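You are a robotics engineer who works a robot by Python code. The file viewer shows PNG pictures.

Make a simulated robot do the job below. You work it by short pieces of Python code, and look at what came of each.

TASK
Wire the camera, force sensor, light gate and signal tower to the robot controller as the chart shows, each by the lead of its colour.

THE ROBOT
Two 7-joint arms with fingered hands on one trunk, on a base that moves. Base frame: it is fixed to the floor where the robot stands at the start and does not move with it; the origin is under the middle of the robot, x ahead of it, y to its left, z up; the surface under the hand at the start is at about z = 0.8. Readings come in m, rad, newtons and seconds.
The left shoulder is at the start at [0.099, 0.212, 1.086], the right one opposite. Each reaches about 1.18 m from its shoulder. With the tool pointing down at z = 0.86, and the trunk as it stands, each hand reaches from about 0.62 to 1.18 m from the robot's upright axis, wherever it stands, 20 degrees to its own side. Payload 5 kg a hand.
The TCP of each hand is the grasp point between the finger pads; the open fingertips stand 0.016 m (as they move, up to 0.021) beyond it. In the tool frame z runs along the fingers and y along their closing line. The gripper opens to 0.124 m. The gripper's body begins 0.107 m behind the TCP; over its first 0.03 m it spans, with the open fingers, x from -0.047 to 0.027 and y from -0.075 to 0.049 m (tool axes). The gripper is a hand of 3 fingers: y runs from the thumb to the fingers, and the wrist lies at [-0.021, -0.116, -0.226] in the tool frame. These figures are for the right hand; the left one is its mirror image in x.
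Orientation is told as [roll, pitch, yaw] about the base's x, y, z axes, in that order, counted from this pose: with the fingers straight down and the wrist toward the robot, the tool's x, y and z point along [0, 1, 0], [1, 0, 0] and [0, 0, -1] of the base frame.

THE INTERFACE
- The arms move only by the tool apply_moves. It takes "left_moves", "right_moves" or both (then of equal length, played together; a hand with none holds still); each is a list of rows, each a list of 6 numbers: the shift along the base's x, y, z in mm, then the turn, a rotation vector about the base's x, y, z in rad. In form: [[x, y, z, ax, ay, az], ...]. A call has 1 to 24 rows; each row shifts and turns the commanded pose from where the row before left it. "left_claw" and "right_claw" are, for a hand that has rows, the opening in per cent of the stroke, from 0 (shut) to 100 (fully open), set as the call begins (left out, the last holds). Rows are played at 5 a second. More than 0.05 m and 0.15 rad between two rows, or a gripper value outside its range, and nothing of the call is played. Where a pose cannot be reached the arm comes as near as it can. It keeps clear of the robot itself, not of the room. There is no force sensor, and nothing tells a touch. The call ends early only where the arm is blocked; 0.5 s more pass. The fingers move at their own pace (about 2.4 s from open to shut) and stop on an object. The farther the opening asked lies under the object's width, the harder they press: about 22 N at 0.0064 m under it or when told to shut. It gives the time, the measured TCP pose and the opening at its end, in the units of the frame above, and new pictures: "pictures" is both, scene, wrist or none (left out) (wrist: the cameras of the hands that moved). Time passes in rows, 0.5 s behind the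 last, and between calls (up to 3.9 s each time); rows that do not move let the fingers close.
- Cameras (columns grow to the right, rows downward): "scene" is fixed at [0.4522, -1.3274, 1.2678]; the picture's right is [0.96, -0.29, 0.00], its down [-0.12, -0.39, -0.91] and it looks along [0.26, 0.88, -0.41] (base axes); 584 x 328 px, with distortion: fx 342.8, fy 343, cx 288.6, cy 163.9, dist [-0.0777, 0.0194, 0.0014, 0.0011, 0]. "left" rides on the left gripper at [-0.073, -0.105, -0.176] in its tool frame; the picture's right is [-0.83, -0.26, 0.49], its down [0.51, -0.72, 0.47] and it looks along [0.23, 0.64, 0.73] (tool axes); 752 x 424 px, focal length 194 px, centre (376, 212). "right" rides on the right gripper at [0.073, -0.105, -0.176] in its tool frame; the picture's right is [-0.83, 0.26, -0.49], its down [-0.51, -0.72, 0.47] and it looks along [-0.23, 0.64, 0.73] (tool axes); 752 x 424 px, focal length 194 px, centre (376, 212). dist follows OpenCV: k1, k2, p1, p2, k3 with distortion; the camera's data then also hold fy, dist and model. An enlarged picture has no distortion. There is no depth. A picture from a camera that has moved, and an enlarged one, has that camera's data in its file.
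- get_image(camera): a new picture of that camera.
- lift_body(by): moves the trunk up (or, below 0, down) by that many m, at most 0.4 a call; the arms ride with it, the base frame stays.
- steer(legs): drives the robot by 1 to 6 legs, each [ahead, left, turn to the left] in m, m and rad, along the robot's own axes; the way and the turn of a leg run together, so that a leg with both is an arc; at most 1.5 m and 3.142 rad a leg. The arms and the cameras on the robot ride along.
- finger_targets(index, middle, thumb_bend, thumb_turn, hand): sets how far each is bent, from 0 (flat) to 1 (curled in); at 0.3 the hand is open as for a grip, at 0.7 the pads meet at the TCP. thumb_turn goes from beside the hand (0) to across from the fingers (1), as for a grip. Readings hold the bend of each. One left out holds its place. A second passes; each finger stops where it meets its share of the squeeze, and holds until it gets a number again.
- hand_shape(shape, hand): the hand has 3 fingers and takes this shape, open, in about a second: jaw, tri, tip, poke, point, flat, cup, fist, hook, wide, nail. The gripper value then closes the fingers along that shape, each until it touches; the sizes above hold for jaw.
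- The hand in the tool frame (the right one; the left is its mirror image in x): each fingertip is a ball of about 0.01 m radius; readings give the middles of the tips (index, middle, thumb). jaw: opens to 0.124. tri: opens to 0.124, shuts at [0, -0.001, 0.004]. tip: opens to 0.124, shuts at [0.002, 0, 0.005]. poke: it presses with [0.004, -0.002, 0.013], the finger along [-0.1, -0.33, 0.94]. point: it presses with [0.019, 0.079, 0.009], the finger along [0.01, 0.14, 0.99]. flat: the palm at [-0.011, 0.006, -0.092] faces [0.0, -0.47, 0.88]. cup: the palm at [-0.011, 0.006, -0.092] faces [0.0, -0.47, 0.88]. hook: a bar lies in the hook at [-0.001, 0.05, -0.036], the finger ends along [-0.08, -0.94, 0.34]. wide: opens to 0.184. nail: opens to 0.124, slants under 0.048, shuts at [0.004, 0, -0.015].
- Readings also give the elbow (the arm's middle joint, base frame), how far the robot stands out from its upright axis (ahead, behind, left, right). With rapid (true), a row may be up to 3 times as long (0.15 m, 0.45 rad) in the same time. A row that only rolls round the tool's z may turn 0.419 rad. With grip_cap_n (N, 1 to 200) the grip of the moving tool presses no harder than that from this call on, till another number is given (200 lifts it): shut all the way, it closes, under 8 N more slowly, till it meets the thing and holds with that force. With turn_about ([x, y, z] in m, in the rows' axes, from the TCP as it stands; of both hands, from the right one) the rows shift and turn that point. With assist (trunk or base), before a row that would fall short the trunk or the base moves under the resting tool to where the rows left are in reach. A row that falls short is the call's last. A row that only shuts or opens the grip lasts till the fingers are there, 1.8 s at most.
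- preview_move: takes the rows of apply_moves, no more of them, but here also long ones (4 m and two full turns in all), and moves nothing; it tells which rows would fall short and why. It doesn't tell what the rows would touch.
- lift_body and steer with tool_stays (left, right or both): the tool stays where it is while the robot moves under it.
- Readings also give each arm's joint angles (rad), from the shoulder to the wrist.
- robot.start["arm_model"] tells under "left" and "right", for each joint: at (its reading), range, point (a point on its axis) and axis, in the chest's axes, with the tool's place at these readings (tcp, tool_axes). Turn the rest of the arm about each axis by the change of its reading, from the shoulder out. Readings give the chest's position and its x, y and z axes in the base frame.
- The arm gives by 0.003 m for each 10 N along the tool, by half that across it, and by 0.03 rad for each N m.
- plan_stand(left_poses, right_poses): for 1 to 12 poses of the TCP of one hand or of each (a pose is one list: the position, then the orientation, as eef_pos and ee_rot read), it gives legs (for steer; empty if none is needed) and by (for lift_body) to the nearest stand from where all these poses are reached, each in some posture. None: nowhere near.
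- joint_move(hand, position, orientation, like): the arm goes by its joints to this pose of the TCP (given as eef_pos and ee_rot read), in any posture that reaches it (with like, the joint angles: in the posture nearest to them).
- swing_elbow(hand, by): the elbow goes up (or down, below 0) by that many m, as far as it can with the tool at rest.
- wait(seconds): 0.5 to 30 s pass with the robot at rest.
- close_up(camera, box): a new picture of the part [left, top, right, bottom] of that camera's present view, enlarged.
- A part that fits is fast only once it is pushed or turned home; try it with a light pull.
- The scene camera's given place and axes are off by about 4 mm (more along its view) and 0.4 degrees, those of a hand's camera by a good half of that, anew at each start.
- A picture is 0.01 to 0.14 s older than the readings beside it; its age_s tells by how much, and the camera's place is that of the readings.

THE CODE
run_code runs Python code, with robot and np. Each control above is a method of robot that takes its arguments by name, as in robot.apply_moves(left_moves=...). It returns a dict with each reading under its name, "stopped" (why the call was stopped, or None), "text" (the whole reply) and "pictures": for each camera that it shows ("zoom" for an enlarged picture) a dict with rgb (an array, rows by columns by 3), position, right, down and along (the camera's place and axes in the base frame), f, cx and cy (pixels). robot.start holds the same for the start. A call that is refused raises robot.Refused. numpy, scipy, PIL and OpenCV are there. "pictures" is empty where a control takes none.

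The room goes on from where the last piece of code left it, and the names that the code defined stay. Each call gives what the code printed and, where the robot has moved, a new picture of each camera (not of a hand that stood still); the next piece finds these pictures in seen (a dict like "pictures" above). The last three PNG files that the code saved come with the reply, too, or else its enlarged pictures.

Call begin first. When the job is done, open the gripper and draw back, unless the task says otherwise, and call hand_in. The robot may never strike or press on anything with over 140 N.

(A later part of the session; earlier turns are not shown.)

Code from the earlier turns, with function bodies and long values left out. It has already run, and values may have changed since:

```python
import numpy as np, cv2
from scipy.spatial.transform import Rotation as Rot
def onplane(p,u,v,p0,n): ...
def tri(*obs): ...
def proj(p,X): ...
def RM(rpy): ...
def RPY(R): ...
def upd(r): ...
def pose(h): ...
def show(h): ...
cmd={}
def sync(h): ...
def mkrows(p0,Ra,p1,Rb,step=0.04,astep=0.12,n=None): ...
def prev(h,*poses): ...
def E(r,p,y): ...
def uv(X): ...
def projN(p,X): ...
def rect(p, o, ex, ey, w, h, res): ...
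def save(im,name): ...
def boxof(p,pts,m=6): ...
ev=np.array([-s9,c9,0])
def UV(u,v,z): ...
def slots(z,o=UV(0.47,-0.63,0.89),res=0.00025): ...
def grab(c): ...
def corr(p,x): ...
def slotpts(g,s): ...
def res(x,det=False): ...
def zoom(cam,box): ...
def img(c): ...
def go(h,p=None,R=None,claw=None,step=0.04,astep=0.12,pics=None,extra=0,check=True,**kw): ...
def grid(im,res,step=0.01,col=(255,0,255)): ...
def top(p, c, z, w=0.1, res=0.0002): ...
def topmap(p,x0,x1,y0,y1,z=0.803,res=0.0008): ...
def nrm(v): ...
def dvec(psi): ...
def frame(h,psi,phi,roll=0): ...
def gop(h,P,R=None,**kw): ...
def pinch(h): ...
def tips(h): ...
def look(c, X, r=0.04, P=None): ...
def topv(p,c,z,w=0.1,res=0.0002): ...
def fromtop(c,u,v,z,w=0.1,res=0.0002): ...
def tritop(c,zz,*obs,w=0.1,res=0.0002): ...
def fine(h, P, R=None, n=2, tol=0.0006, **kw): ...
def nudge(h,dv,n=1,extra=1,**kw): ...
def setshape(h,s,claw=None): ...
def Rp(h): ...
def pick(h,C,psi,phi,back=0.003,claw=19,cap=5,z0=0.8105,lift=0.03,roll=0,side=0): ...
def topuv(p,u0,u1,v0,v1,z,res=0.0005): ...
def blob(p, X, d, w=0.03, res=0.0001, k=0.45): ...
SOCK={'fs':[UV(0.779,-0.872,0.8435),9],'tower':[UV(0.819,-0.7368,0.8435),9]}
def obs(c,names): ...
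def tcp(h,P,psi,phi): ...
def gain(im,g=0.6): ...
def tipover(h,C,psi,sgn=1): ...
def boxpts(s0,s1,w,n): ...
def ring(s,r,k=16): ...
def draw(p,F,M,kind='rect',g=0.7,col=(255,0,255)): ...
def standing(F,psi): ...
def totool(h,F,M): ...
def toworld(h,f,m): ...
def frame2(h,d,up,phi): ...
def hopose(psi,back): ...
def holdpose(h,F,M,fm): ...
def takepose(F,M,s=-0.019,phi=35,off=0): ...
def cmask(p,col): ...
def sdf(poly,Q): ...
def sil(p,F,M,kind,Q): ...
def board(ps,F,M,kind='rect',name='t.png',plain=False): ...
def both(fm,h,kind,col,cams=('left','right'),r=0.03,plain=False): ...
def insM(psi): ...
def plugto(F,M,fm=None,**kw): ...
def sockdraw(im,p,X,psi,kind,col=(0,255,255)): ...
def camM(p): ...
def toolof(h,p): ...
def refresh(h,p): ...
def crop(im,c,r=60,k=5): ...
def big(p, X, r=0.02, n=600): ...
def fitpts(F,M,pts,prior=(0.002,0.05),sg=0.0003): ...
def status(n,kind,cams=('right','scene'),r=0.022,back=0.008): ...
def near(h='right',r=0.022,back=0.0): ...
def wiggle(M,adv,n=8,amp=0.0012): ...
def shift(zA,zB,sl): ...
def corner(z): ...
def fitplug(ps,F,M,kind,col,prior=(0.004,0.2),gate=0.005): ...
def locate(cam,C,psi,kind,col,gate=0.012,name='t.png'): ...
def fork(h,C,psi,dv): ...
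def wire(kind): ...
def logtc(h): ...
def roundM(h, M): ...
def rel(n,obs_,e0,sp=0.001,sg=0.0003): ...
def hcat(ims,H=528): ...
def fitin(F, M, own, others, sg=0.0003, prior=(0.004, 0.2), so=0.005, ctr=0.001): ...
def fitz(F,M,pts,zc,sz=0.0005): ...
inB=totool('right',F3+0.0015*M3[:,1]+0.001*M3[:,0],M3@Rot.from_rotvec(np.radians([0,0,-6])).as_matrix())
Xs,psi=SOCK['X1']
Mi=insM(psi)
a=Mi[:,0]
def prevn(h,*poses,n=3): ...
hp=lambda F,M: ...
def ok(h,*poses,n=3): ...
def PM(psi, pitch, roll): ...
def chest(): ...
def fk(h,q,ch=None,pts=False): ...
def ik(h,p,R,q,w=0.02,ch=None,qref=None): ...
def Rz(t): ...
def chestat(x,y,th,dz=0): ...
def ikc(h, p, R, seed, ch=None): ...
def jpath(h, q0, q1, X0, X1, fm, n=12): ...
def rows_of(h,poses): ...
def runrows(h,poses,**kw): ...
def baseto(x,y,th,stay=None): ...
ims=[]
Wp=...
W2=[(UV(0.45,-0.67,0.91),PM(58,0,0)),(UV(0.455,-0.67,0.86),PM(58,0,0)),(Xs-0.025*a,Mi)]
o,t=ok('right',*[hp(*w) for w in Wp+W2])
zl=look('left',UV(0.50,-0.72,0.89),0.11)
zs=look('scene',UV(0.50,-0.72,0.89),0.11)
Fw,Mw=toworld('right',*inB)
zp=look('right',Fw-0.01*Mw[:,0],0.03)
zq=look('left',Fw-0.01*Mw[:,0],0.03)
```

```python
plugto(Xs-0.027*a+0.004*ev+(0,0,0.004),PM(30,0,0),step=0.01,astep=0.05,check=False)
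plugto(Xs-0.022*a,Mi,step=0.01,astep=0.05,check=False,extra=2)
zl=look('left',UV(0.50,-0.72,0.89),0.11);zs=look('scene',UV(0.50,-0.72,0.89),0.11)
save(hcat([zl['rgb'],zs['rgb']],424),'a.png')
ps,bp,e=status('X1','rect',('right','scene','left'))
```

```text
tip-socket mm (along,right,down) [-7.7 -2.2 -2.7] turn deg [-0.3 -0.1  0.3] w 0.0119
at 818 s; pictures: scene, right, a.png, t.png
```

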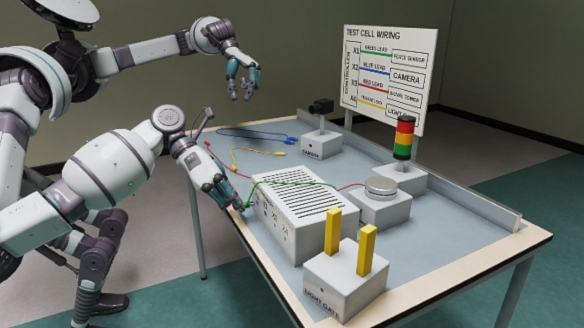

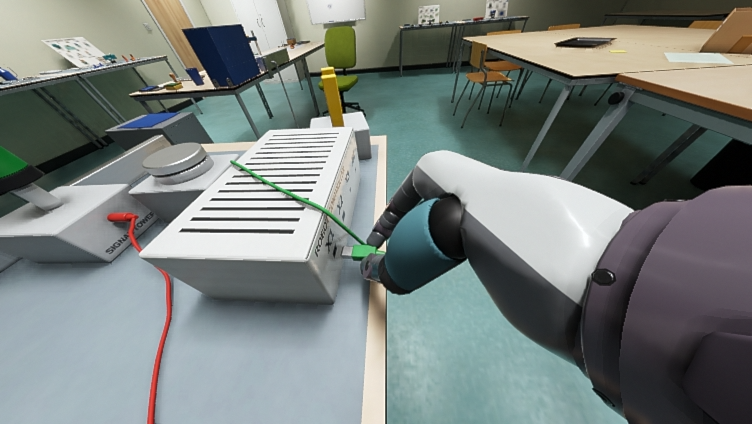

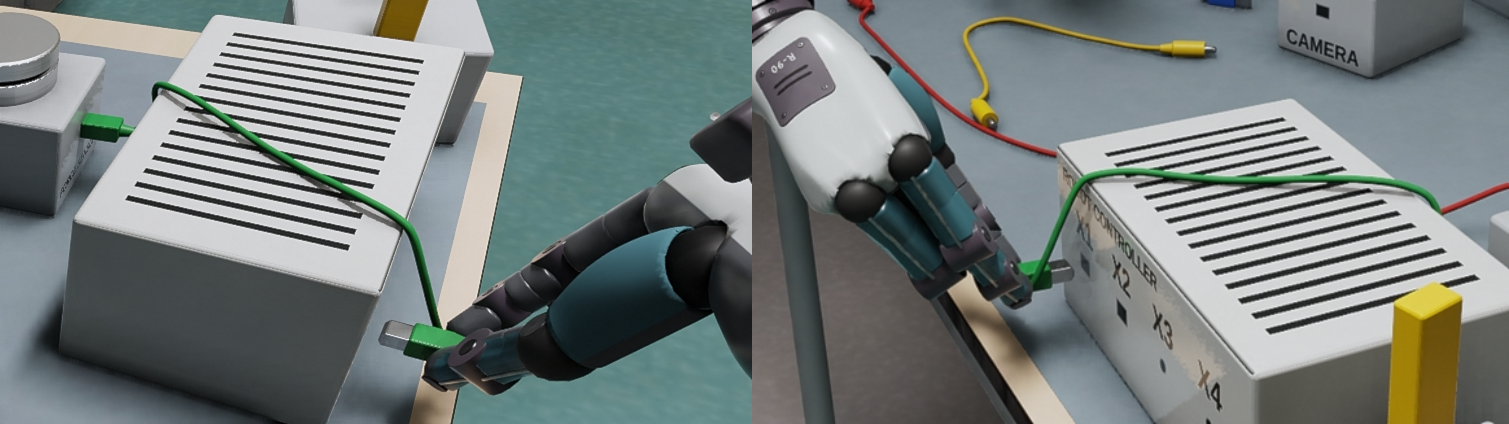

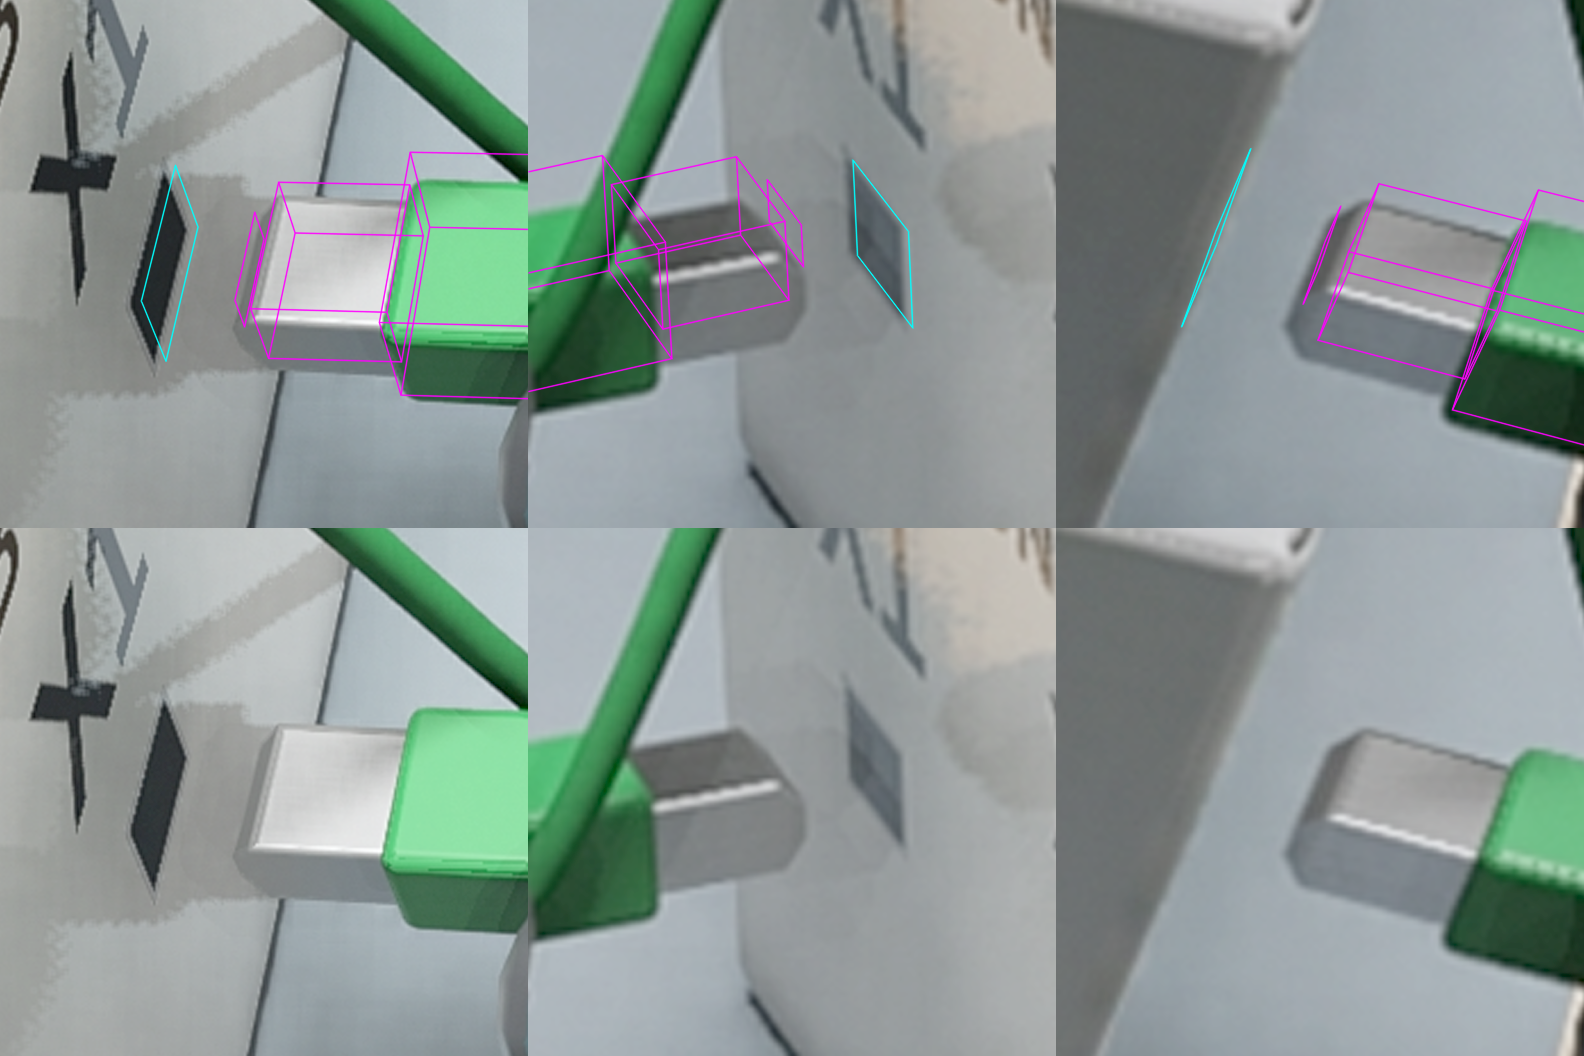

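```python
Fw,Mw=toworld('right',*inB)
TR,TL,BL_,BR_=(10.5,5.7,-3.6),(10.5,-5.7,-3.6),(10.5,-5.7,3.7),(10.5,5.7,3.7)
bTR,bTL,bBL,bBR=(-0.3,7.2,-5.2),(-0.3,-7.2,-5.2),(-0.3,-7.2,5.2),(-0.3,7.2,5.2)
F6,M6=fitin(Fw,Mw,(bp[0],[(281,201,TR),(252,320,TL),(269,366,BL_),(413,181,bTR),(384,334,bTL),(406,398,bBL)]),
 [(bp[1],[(212,202,TL),(253,256,TR),(258,339,BR_),(124,272,bTR),(129,386,bBR)]),(bp[2],[(310,203,TR),(273,290,TL),(249,360,BL_),(467,221,bTR),(420,320,bTL),(388,415,bBL)])])
print('turn vs socket',np.degrees(Rot.from_matrix(Mi.T@M6).as_rotvec()))
e=(F6+0.013*M6[:,0]-Xs)@Mi;print(e*1000)
def tippx(p,L,F,M,tl=0.013):
    d=np.mean([np.array([u,v])-proj(p,F+M@(np.array(X)/1000)) for u,v,X in L],0);return proj(p,F+tl*M[:,0])+d
t0_=tippx(bp[0],[(281,201,TR),(252,320,TL),(269,366,BL_)],F6,M6);t1_=tippx(bp[1],[(212,202,TL),(253,256,TR),(258,339,BR_)],F6,M6);print(t0_,t1_)
d=rel('X1',[(bp[0],(159,267),t0_),(bp[1],(348,237.5),t1_)],e)
save(np.hstack([draw(p,F6,M6,'rect') for p in bp]),'t.png')
```

```text
shift [ 0.1 -0.9  0.9] turn [-1.2 -1.3  1.9] sd [0.4 0.7 1.2] [1.2 1.  0.7] offs [ 0.2  2.5 -0.9  0.2] rms 0.61
tips [[-23.3, 14.1, -3.7], [-22.1, -14.1, -2.3]]
turn vs socket [-1.4933 -1.3734  2.1537]
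[-7.5792 -2.6953 -1.5187]
[246.0933 281.0635] [263.0752 262.5169]
pictures only [-7.4 -0.6  0.9] with model [-7.4 -0.8  0.7]
at 818 s; pictures: t.png
```

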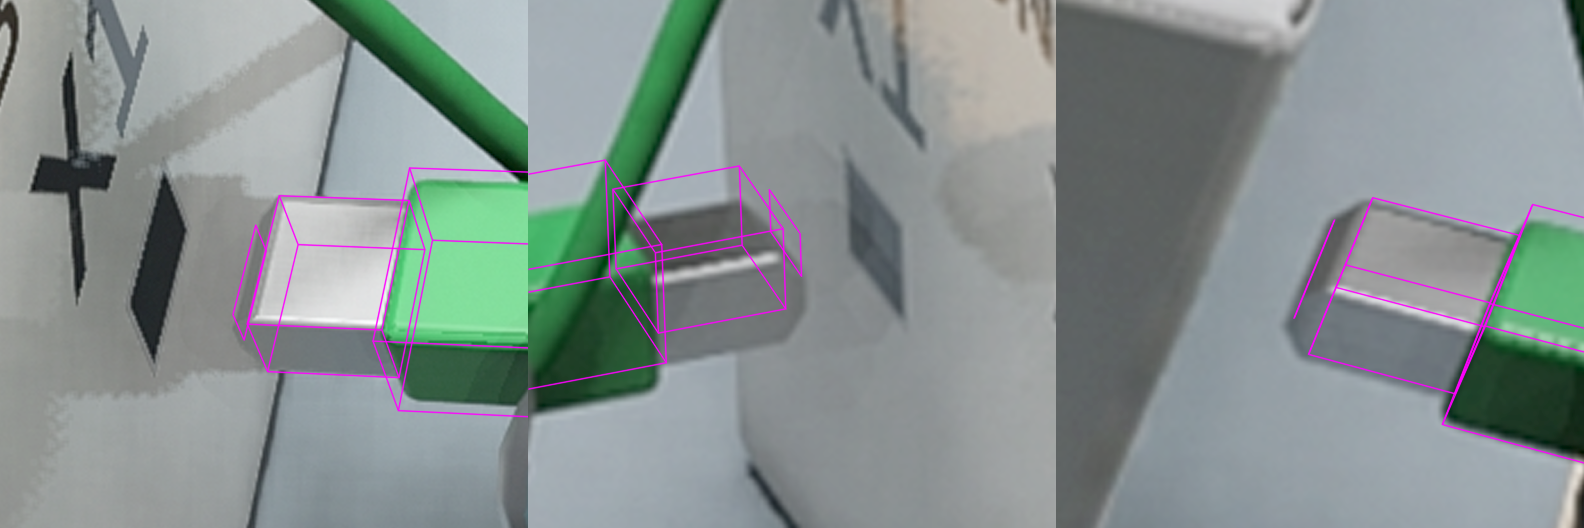

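```python
inB=totool('right',F6,M6)
def align(n,d,goal,tl=0.013,turn=1.0,extra=2):
    # d: measured tip-socket; shift the command so the tip comes to goal, and turn the plug square about its tip
    X,psi=SOCK[n];Mi=insM(psi);Fw,Mw=toworld('right',*inB);T=Fw+tl*Mw[:,0]
    D=Rot.from_rotvec(turn*Rot.from_matrix(Mi@Mw.T).as_rotvec()).as_matrix();sh=Mi@(np.array(goal)/1000-d)
    pm,Rm=pose('right');p,R=cmd['right']
    go('right',p+(T+D@(pm-T)+sh-pm),D@R,step=0.004,extra=extra,check=False)
align('X1',d,(-2.5,0,0))
ps,bp,e=status('X1','rect',('right','scene','left'))
```

```text
tip-socket mm (along,right,down) [-3.8 -0.8 -0.5] turn deg [ 0.3 -0.1 -0.3] w 0.0119
at 818 s; pictures: scene, right, t.png
```

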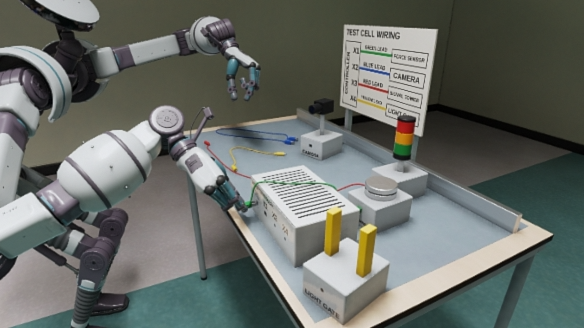

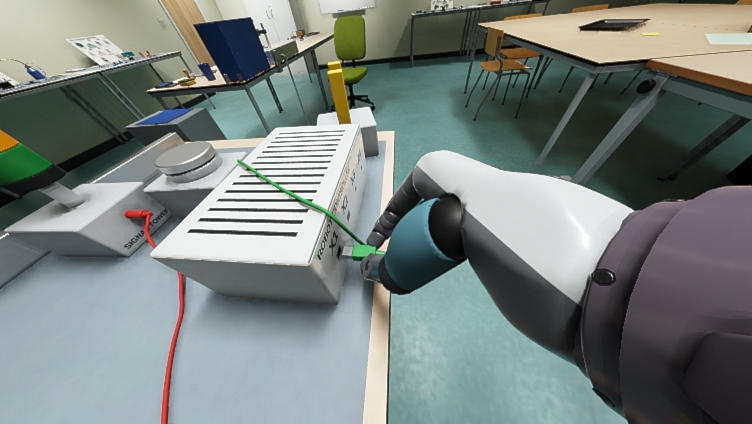

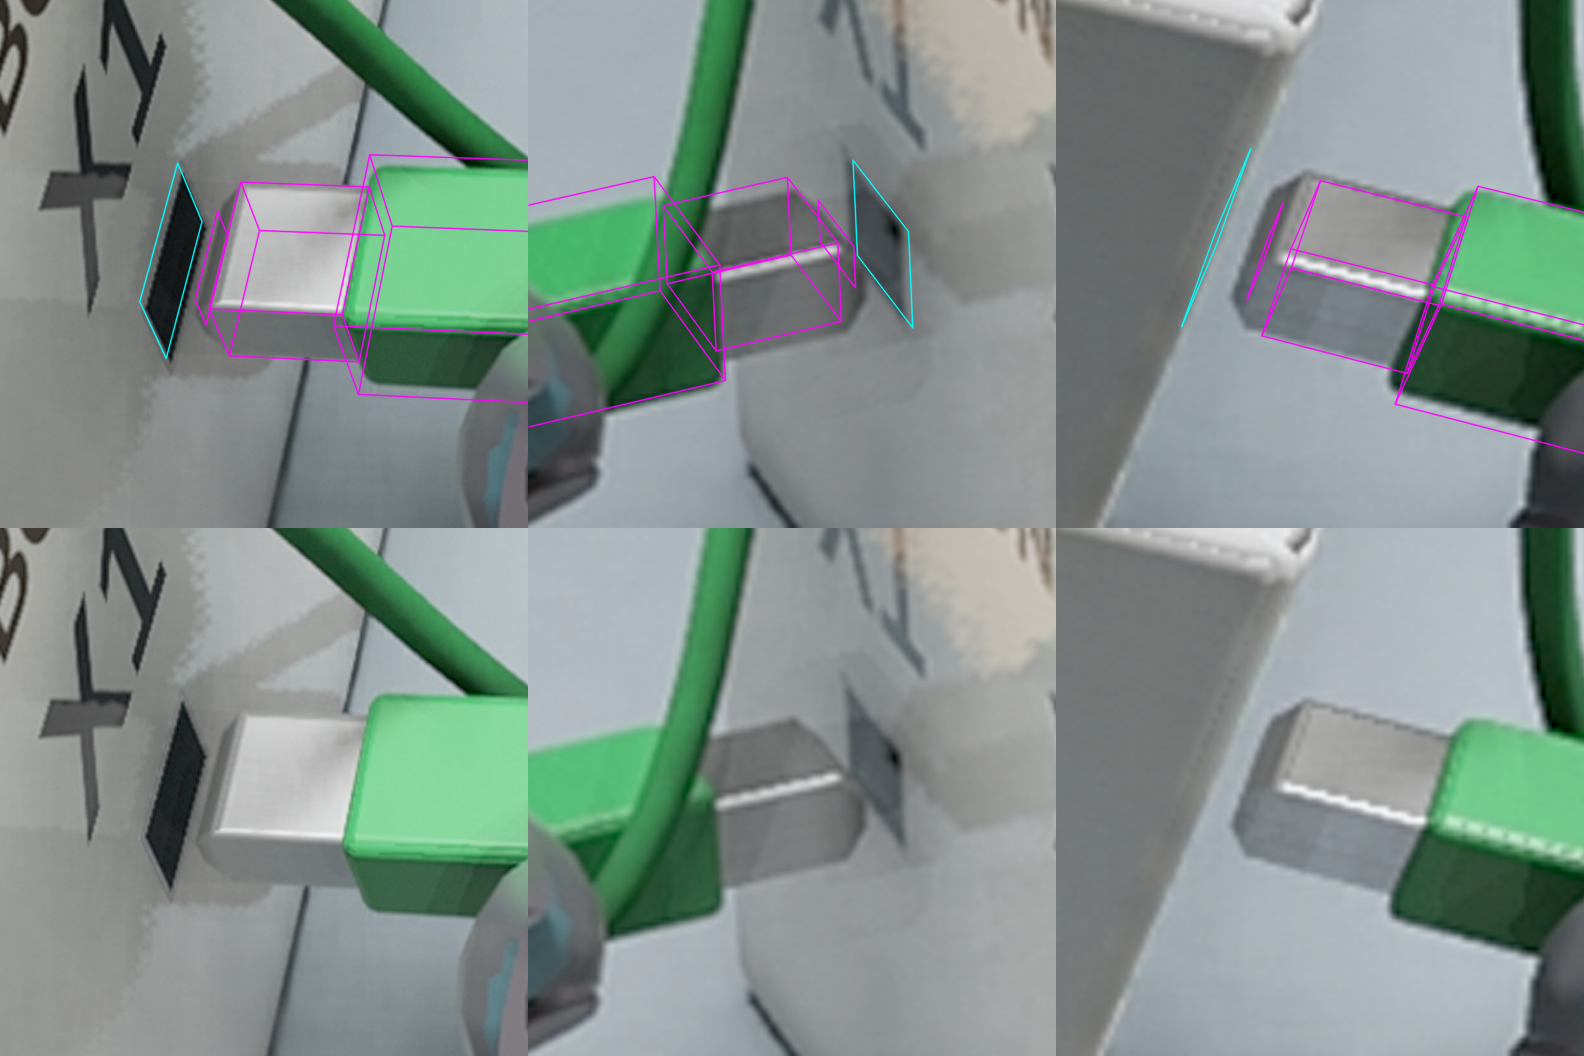

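```python
Fw,Mw=toworld('right',*inB)
t0_=tippx(bp[0],[(243,188,TR),(215,306,TL),(231,353,BL_)],Fw,Mw);t1_=tippx(bp[1],[(267,190,TL),(312,247,TR),(318,330,BR_)],Fw,Mw);print(t0_,t1_)
d=rel('X1',[(bp[0],(176.5,267.5),t0_),(bp[1],(348,237.5),t1_)],e)
```

```text
[208.678 267.903] [319.6444 250.6446]
pictures only [-2.6  0.3  0.4] with model [-2.7  0.3  0.3]
at 818 s; pictures: none, as the robot has not moved
```

```python
nudge('right',Mi@np.array([0.008,-0.0002,-0.0003]),n=5,extra=2,right_claw=0,grip_cap_n=25)
ps,bp,e=status('X1','rect',('right','scene','left'))
```

```text
tip-socket mm (along,right,down) [ 2.9 -1.9 -0.5] turn deg [ 0.4  0.  -0.2] w 0.0116
at 820 s; pictures: scene, right, t.png
```

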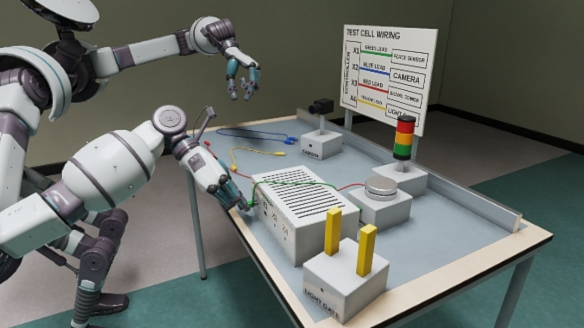

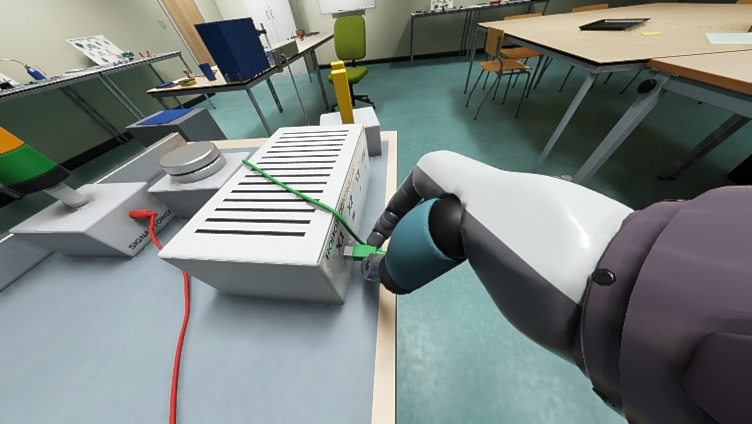

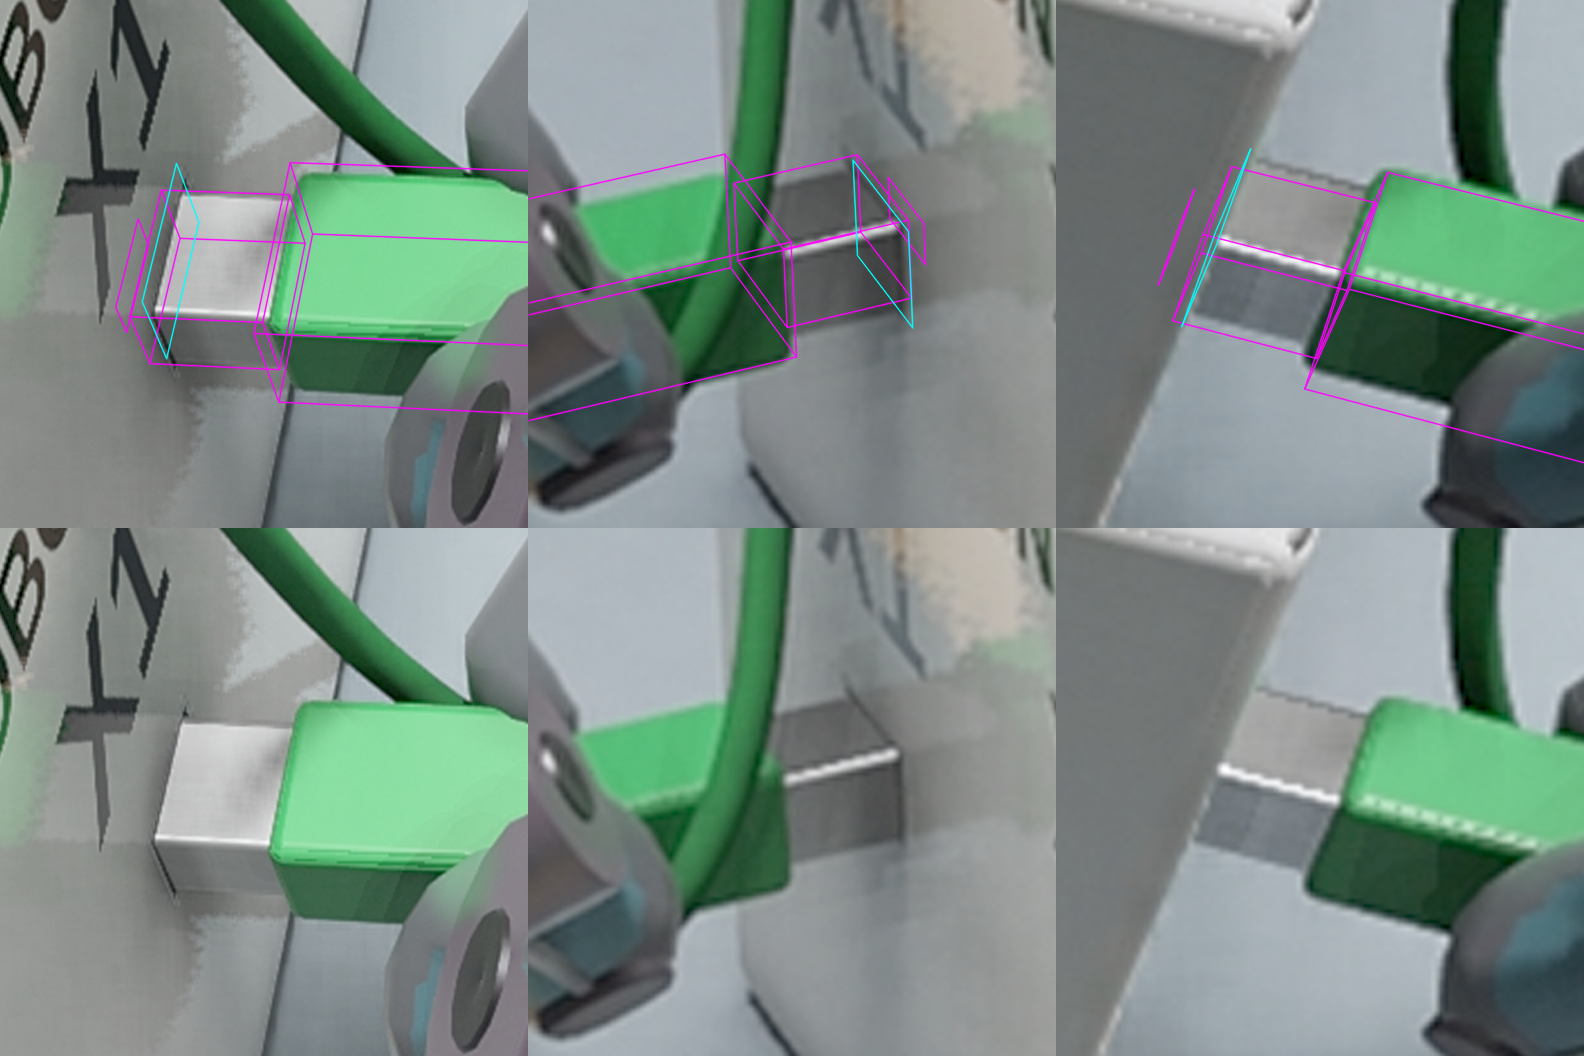

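```python
nudge('right',Mi@np.array([0.007,0.0005,0]),n=5,extra=2)
ps,bp,e=status('X1','rect',('right','scene','left'));print((cmd['right'][0]-pose('right')[0])@Mi*1000)
```

```text
tip-socket mm (along,right,down) [ 8.8 -1.4 -1. ] turn deg [ 0.4  0.  -0. ] w 0.0116
[2.2136 2.1389 1.2564]
at 821 s; pictures: scene, right, t.png
```

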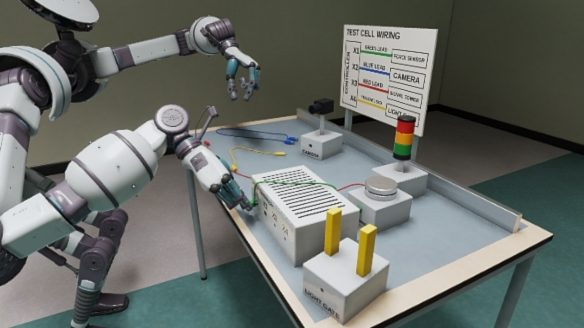

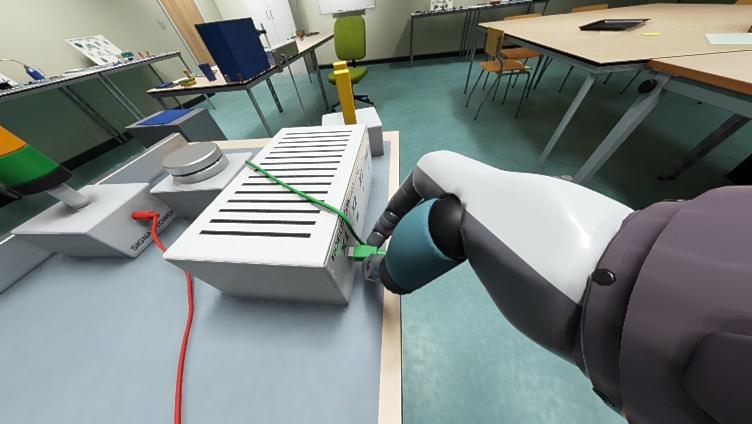

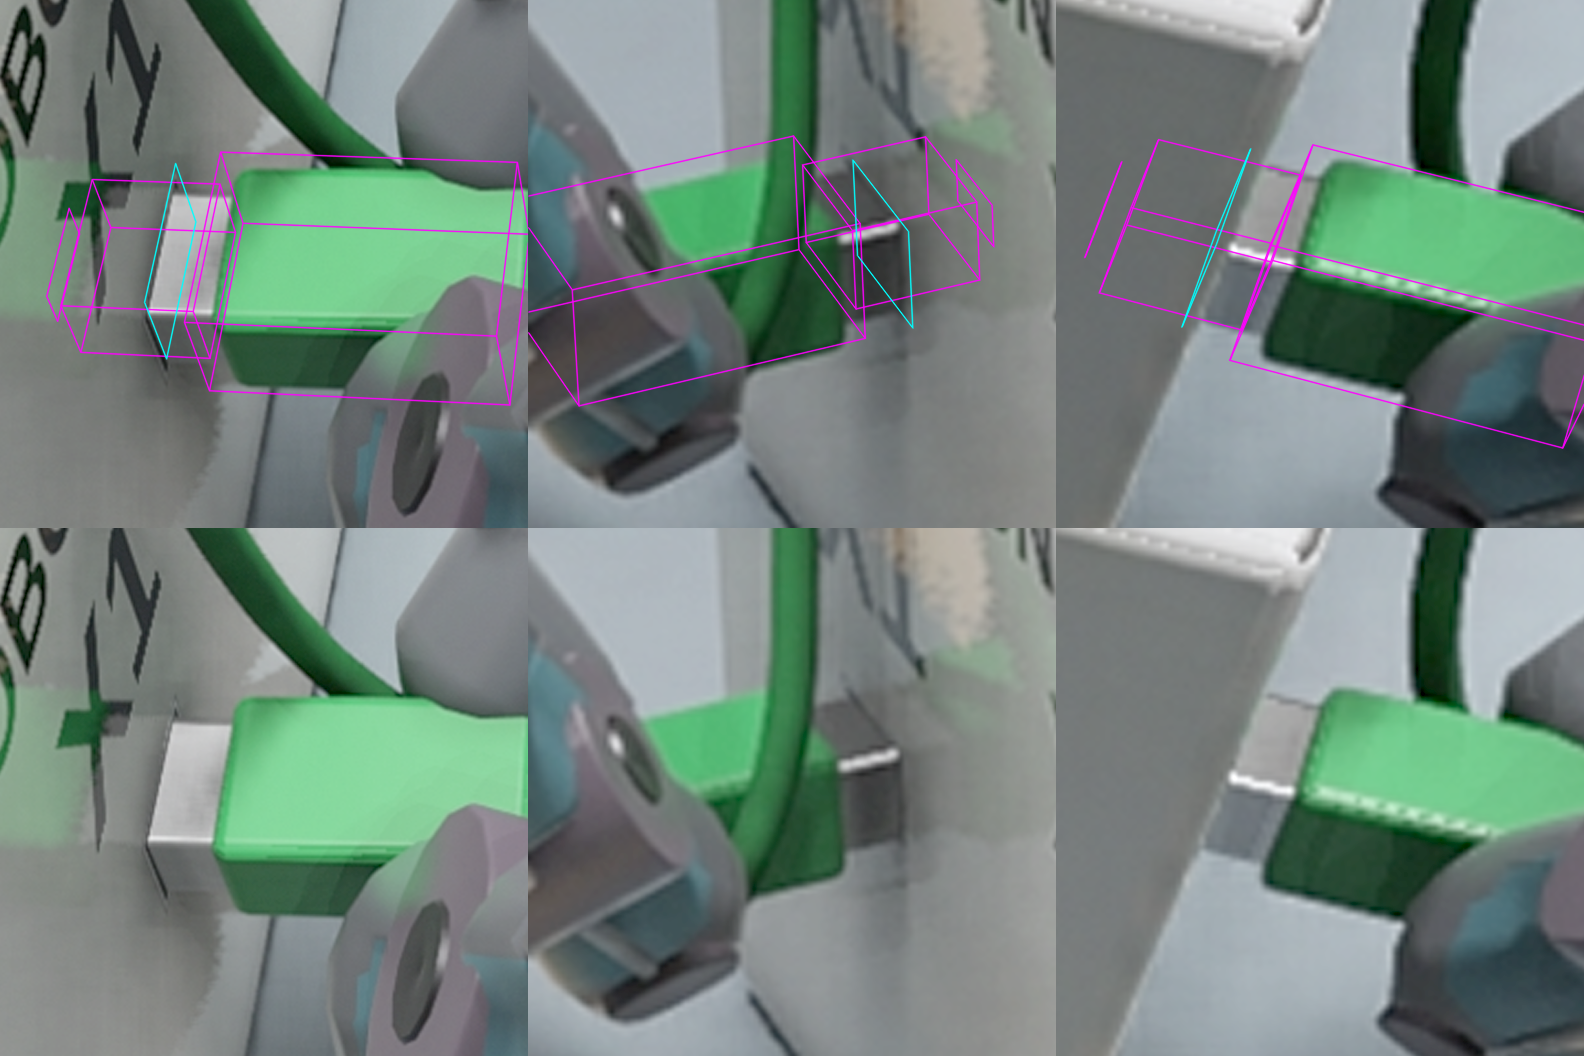

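```python
nudge('right',Mi@np.array([0.006,0,0]),n=5,extra=2)
ps,bp,e=status('X1','rect',('right','scene','left'));print((cmd['right'][0]-pose('right')[0])@Mi*1000)
```

```text
tip-socket mm (along,right,down) [12.  -1.9 -2. ] turn deg [ 0.3 -0.1  0.1] w 0.0118
[4.9701 2.7839 2.3006]
at 823 s; pictures: scene, right, t.png
```

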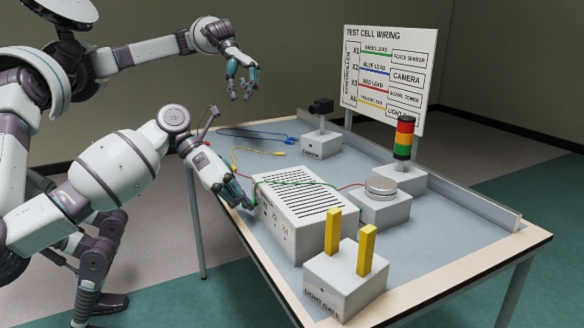

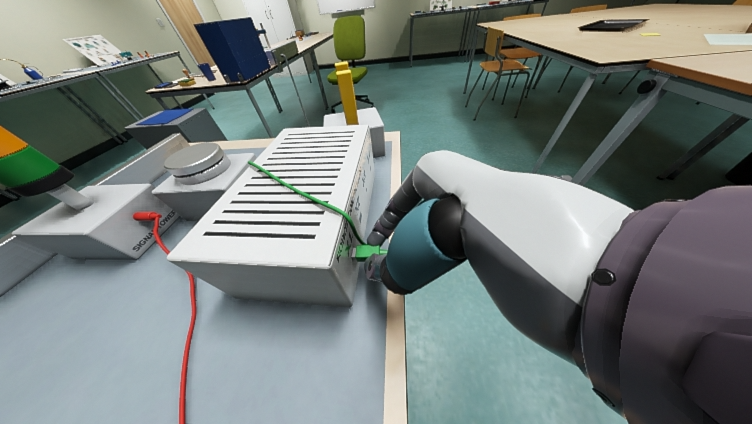

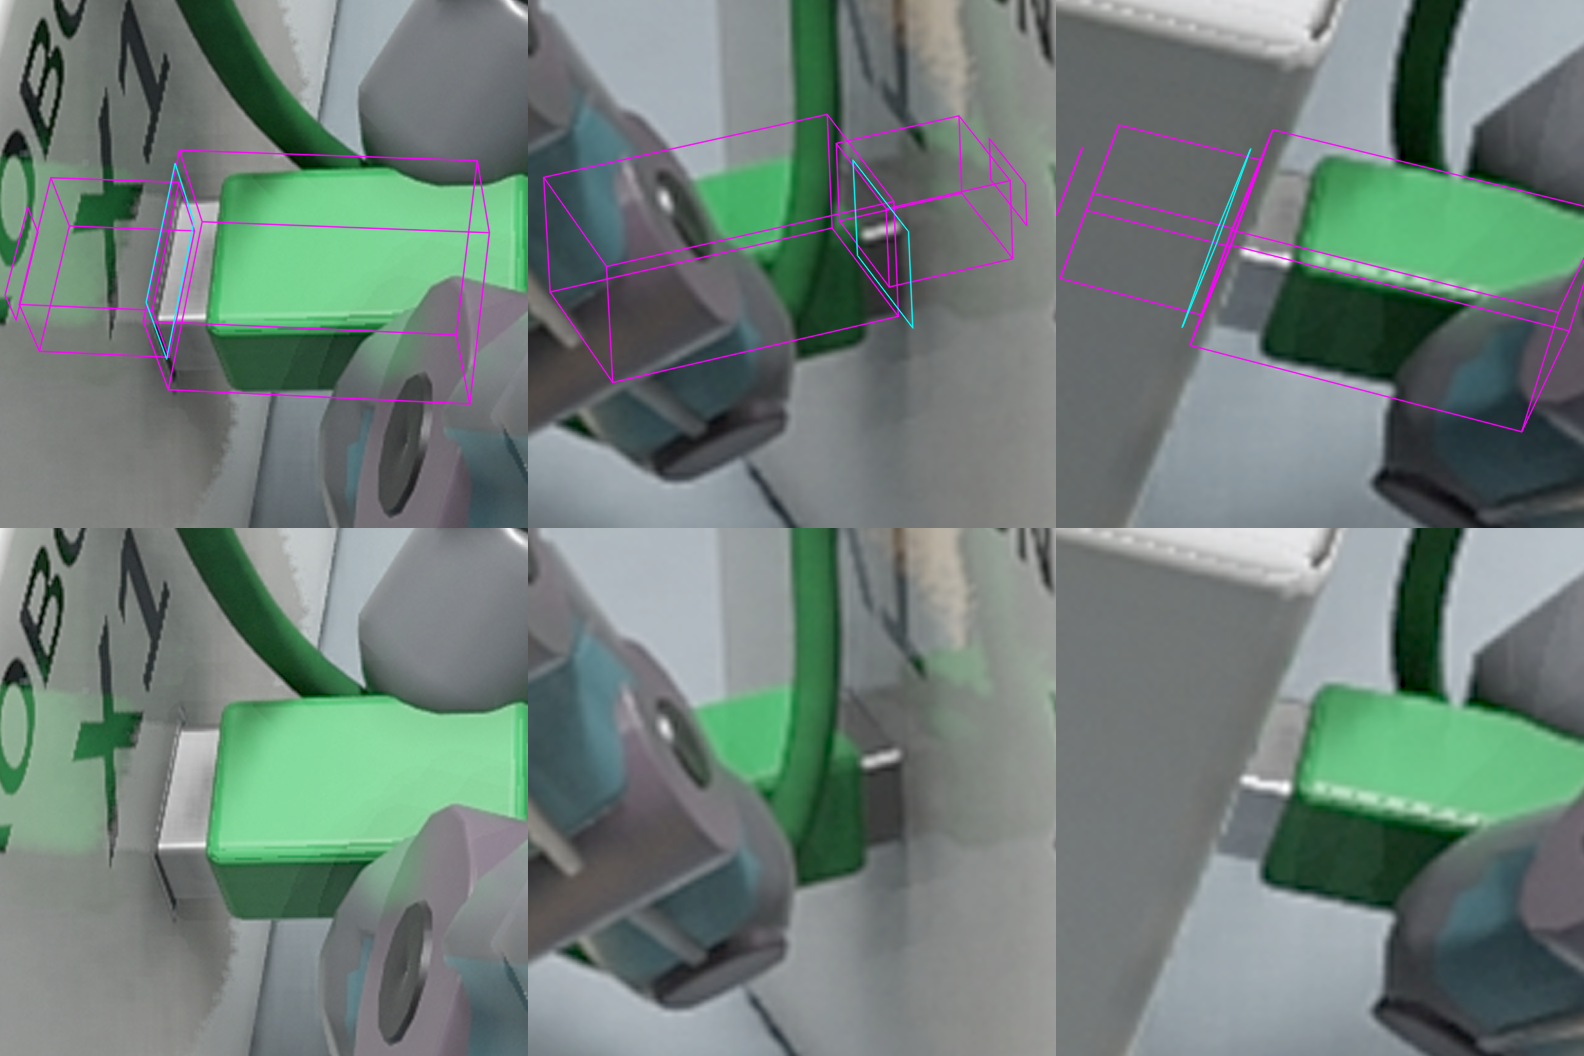

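```python
nudge('right',Mi@np.array([0.005,0.0003,0.001]),n=5,extra=2)
ps,bp,e=status('X1','rect',('right','scene','left'));print((cmd['right'][0]-pose('right')[0])@Mi*1000)
```

```text
tip-socket mm (along,right,down) [18.4 -0.2 -2. ] turn deg [ 0.2 -0.1  0.1] w 0.0118
[3.5472 1.3548 3.305 ]
at 825 s; pictures: scene, right, t.png
```

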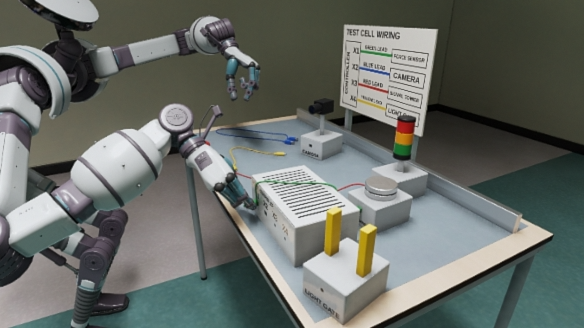

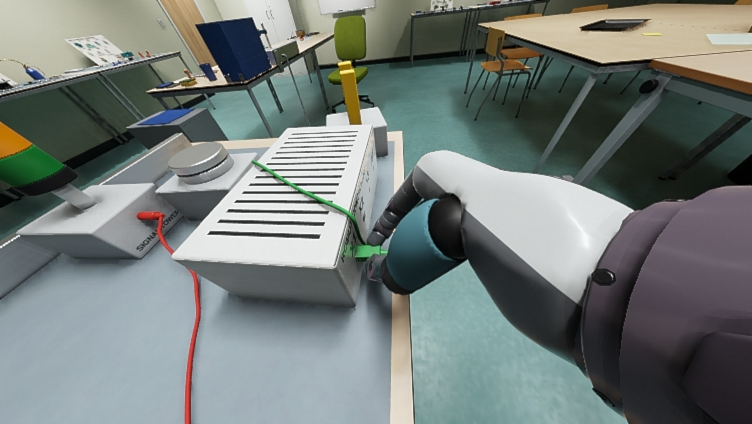

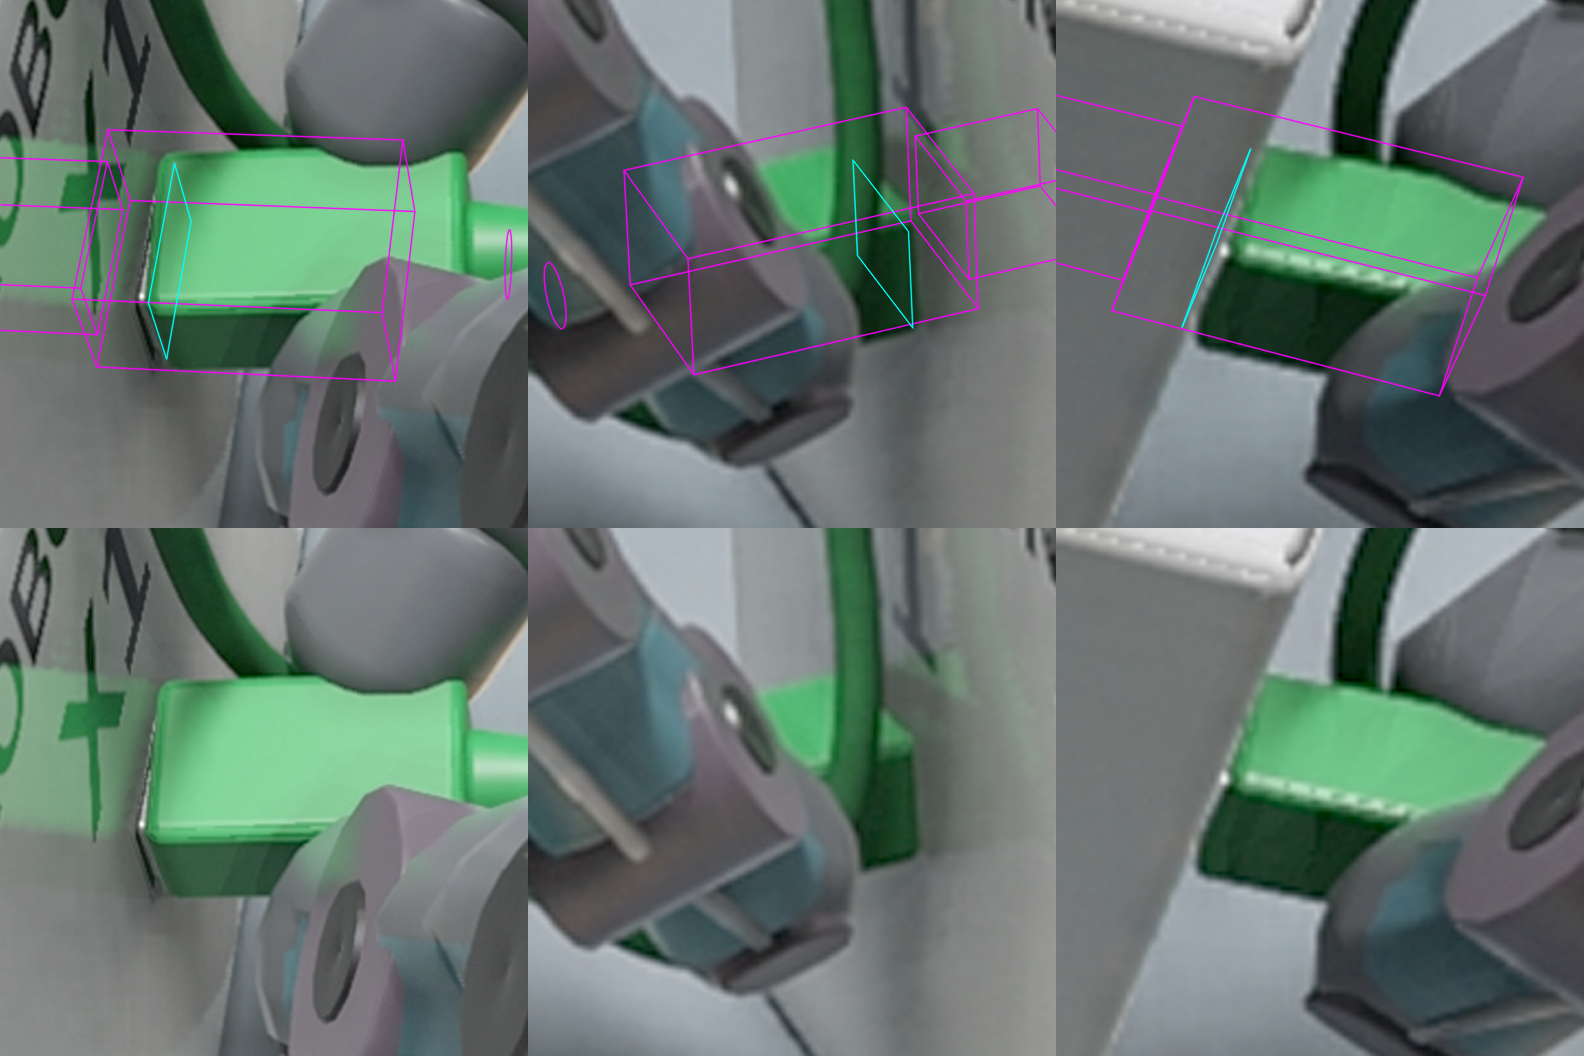

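```python
nudge('right',Mi@np.array([0.002,0,0]),n=4,extra=2)
ps,bp,e=status('X1','rect',('right','scene','left'));print((cmd['right'][0]-pose('right')[0])@Mi*1000)
```

```text
tip-socket mm (along,right,down) [19.9 -1.2 -2.9] turn deg [ 0.3 -0.1  0.1] w 0.0118
[4.088  2.3967 4.2407]
at 826 s; pictures: scene, t.png
```

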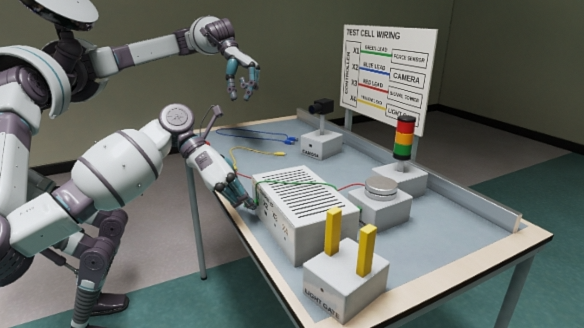

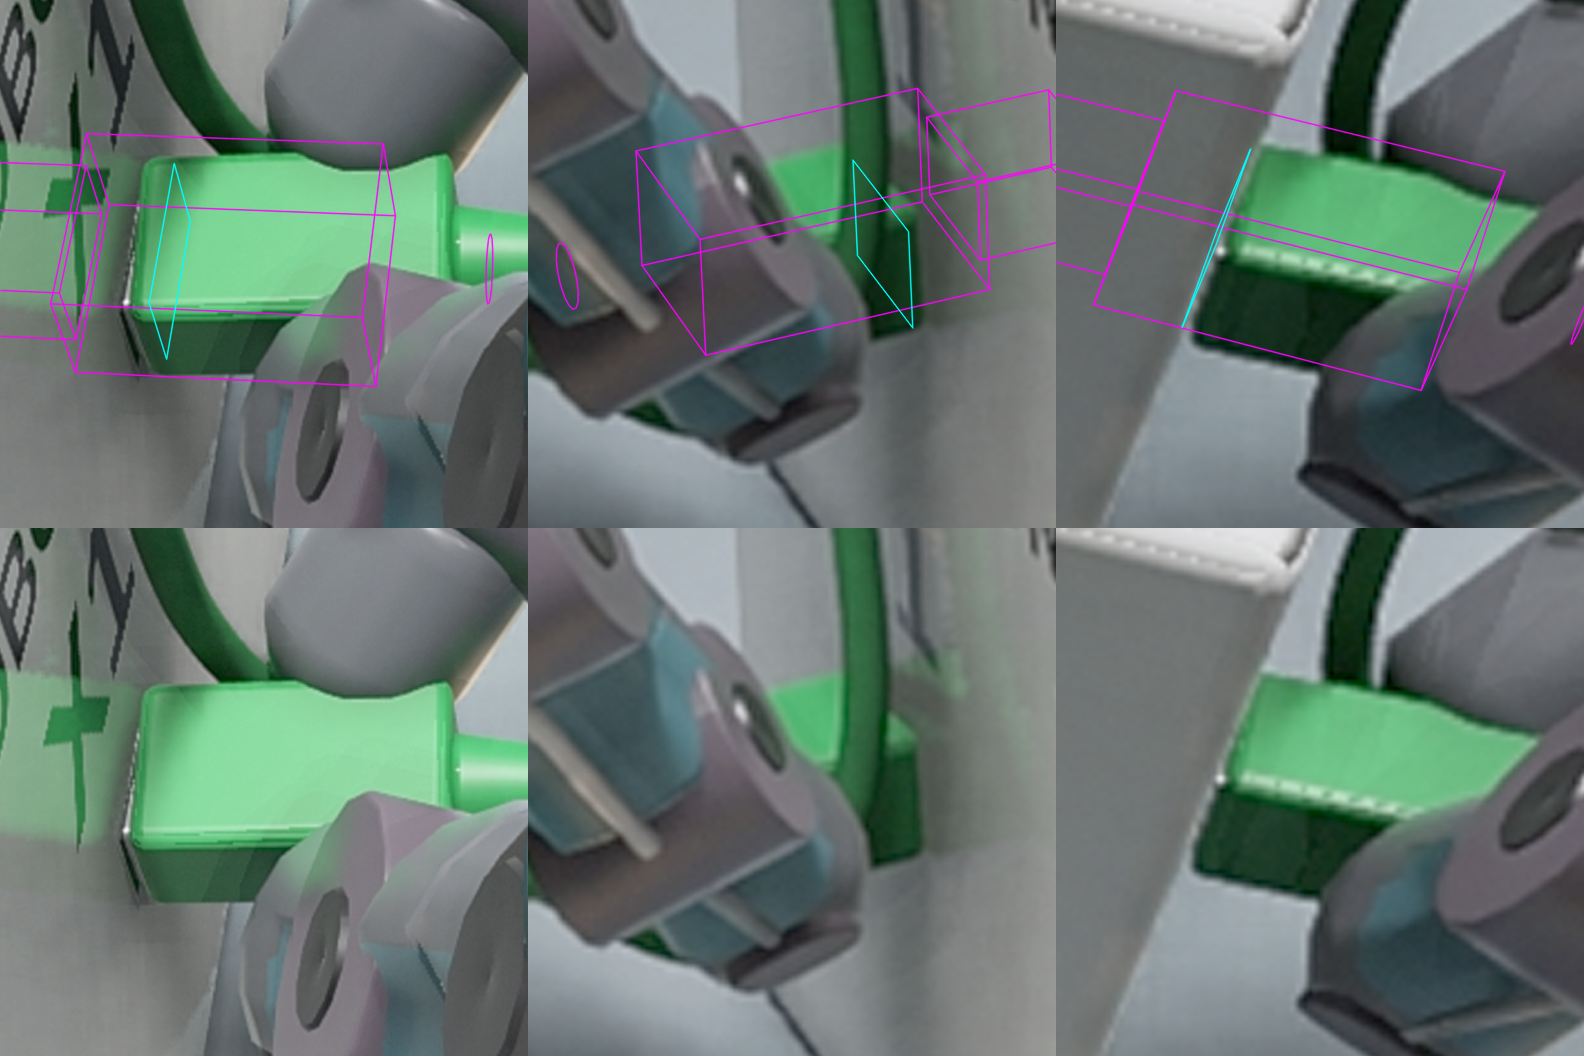

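```python
nudge('right',Mi@np.array([-0.0015,-0.001,-0.002]),n=2,extra=1)
nudge('right',(0,0,0),extra=4,right_claw=20)
ps,bp,e=status('X1','rect',('right','scene','left'));print((cmd['right'][0]-pose('right')[0])@Mi*1000)
```

```text
tip-socket mm (along,right,down) [22.2 -1.7 -2.2] turn deg [ 0.2 -0.1 -0.2] w 0.0266
[0.3133 1.6168 1.4536]
at 828 s; pictures: scene, right, t.png
```

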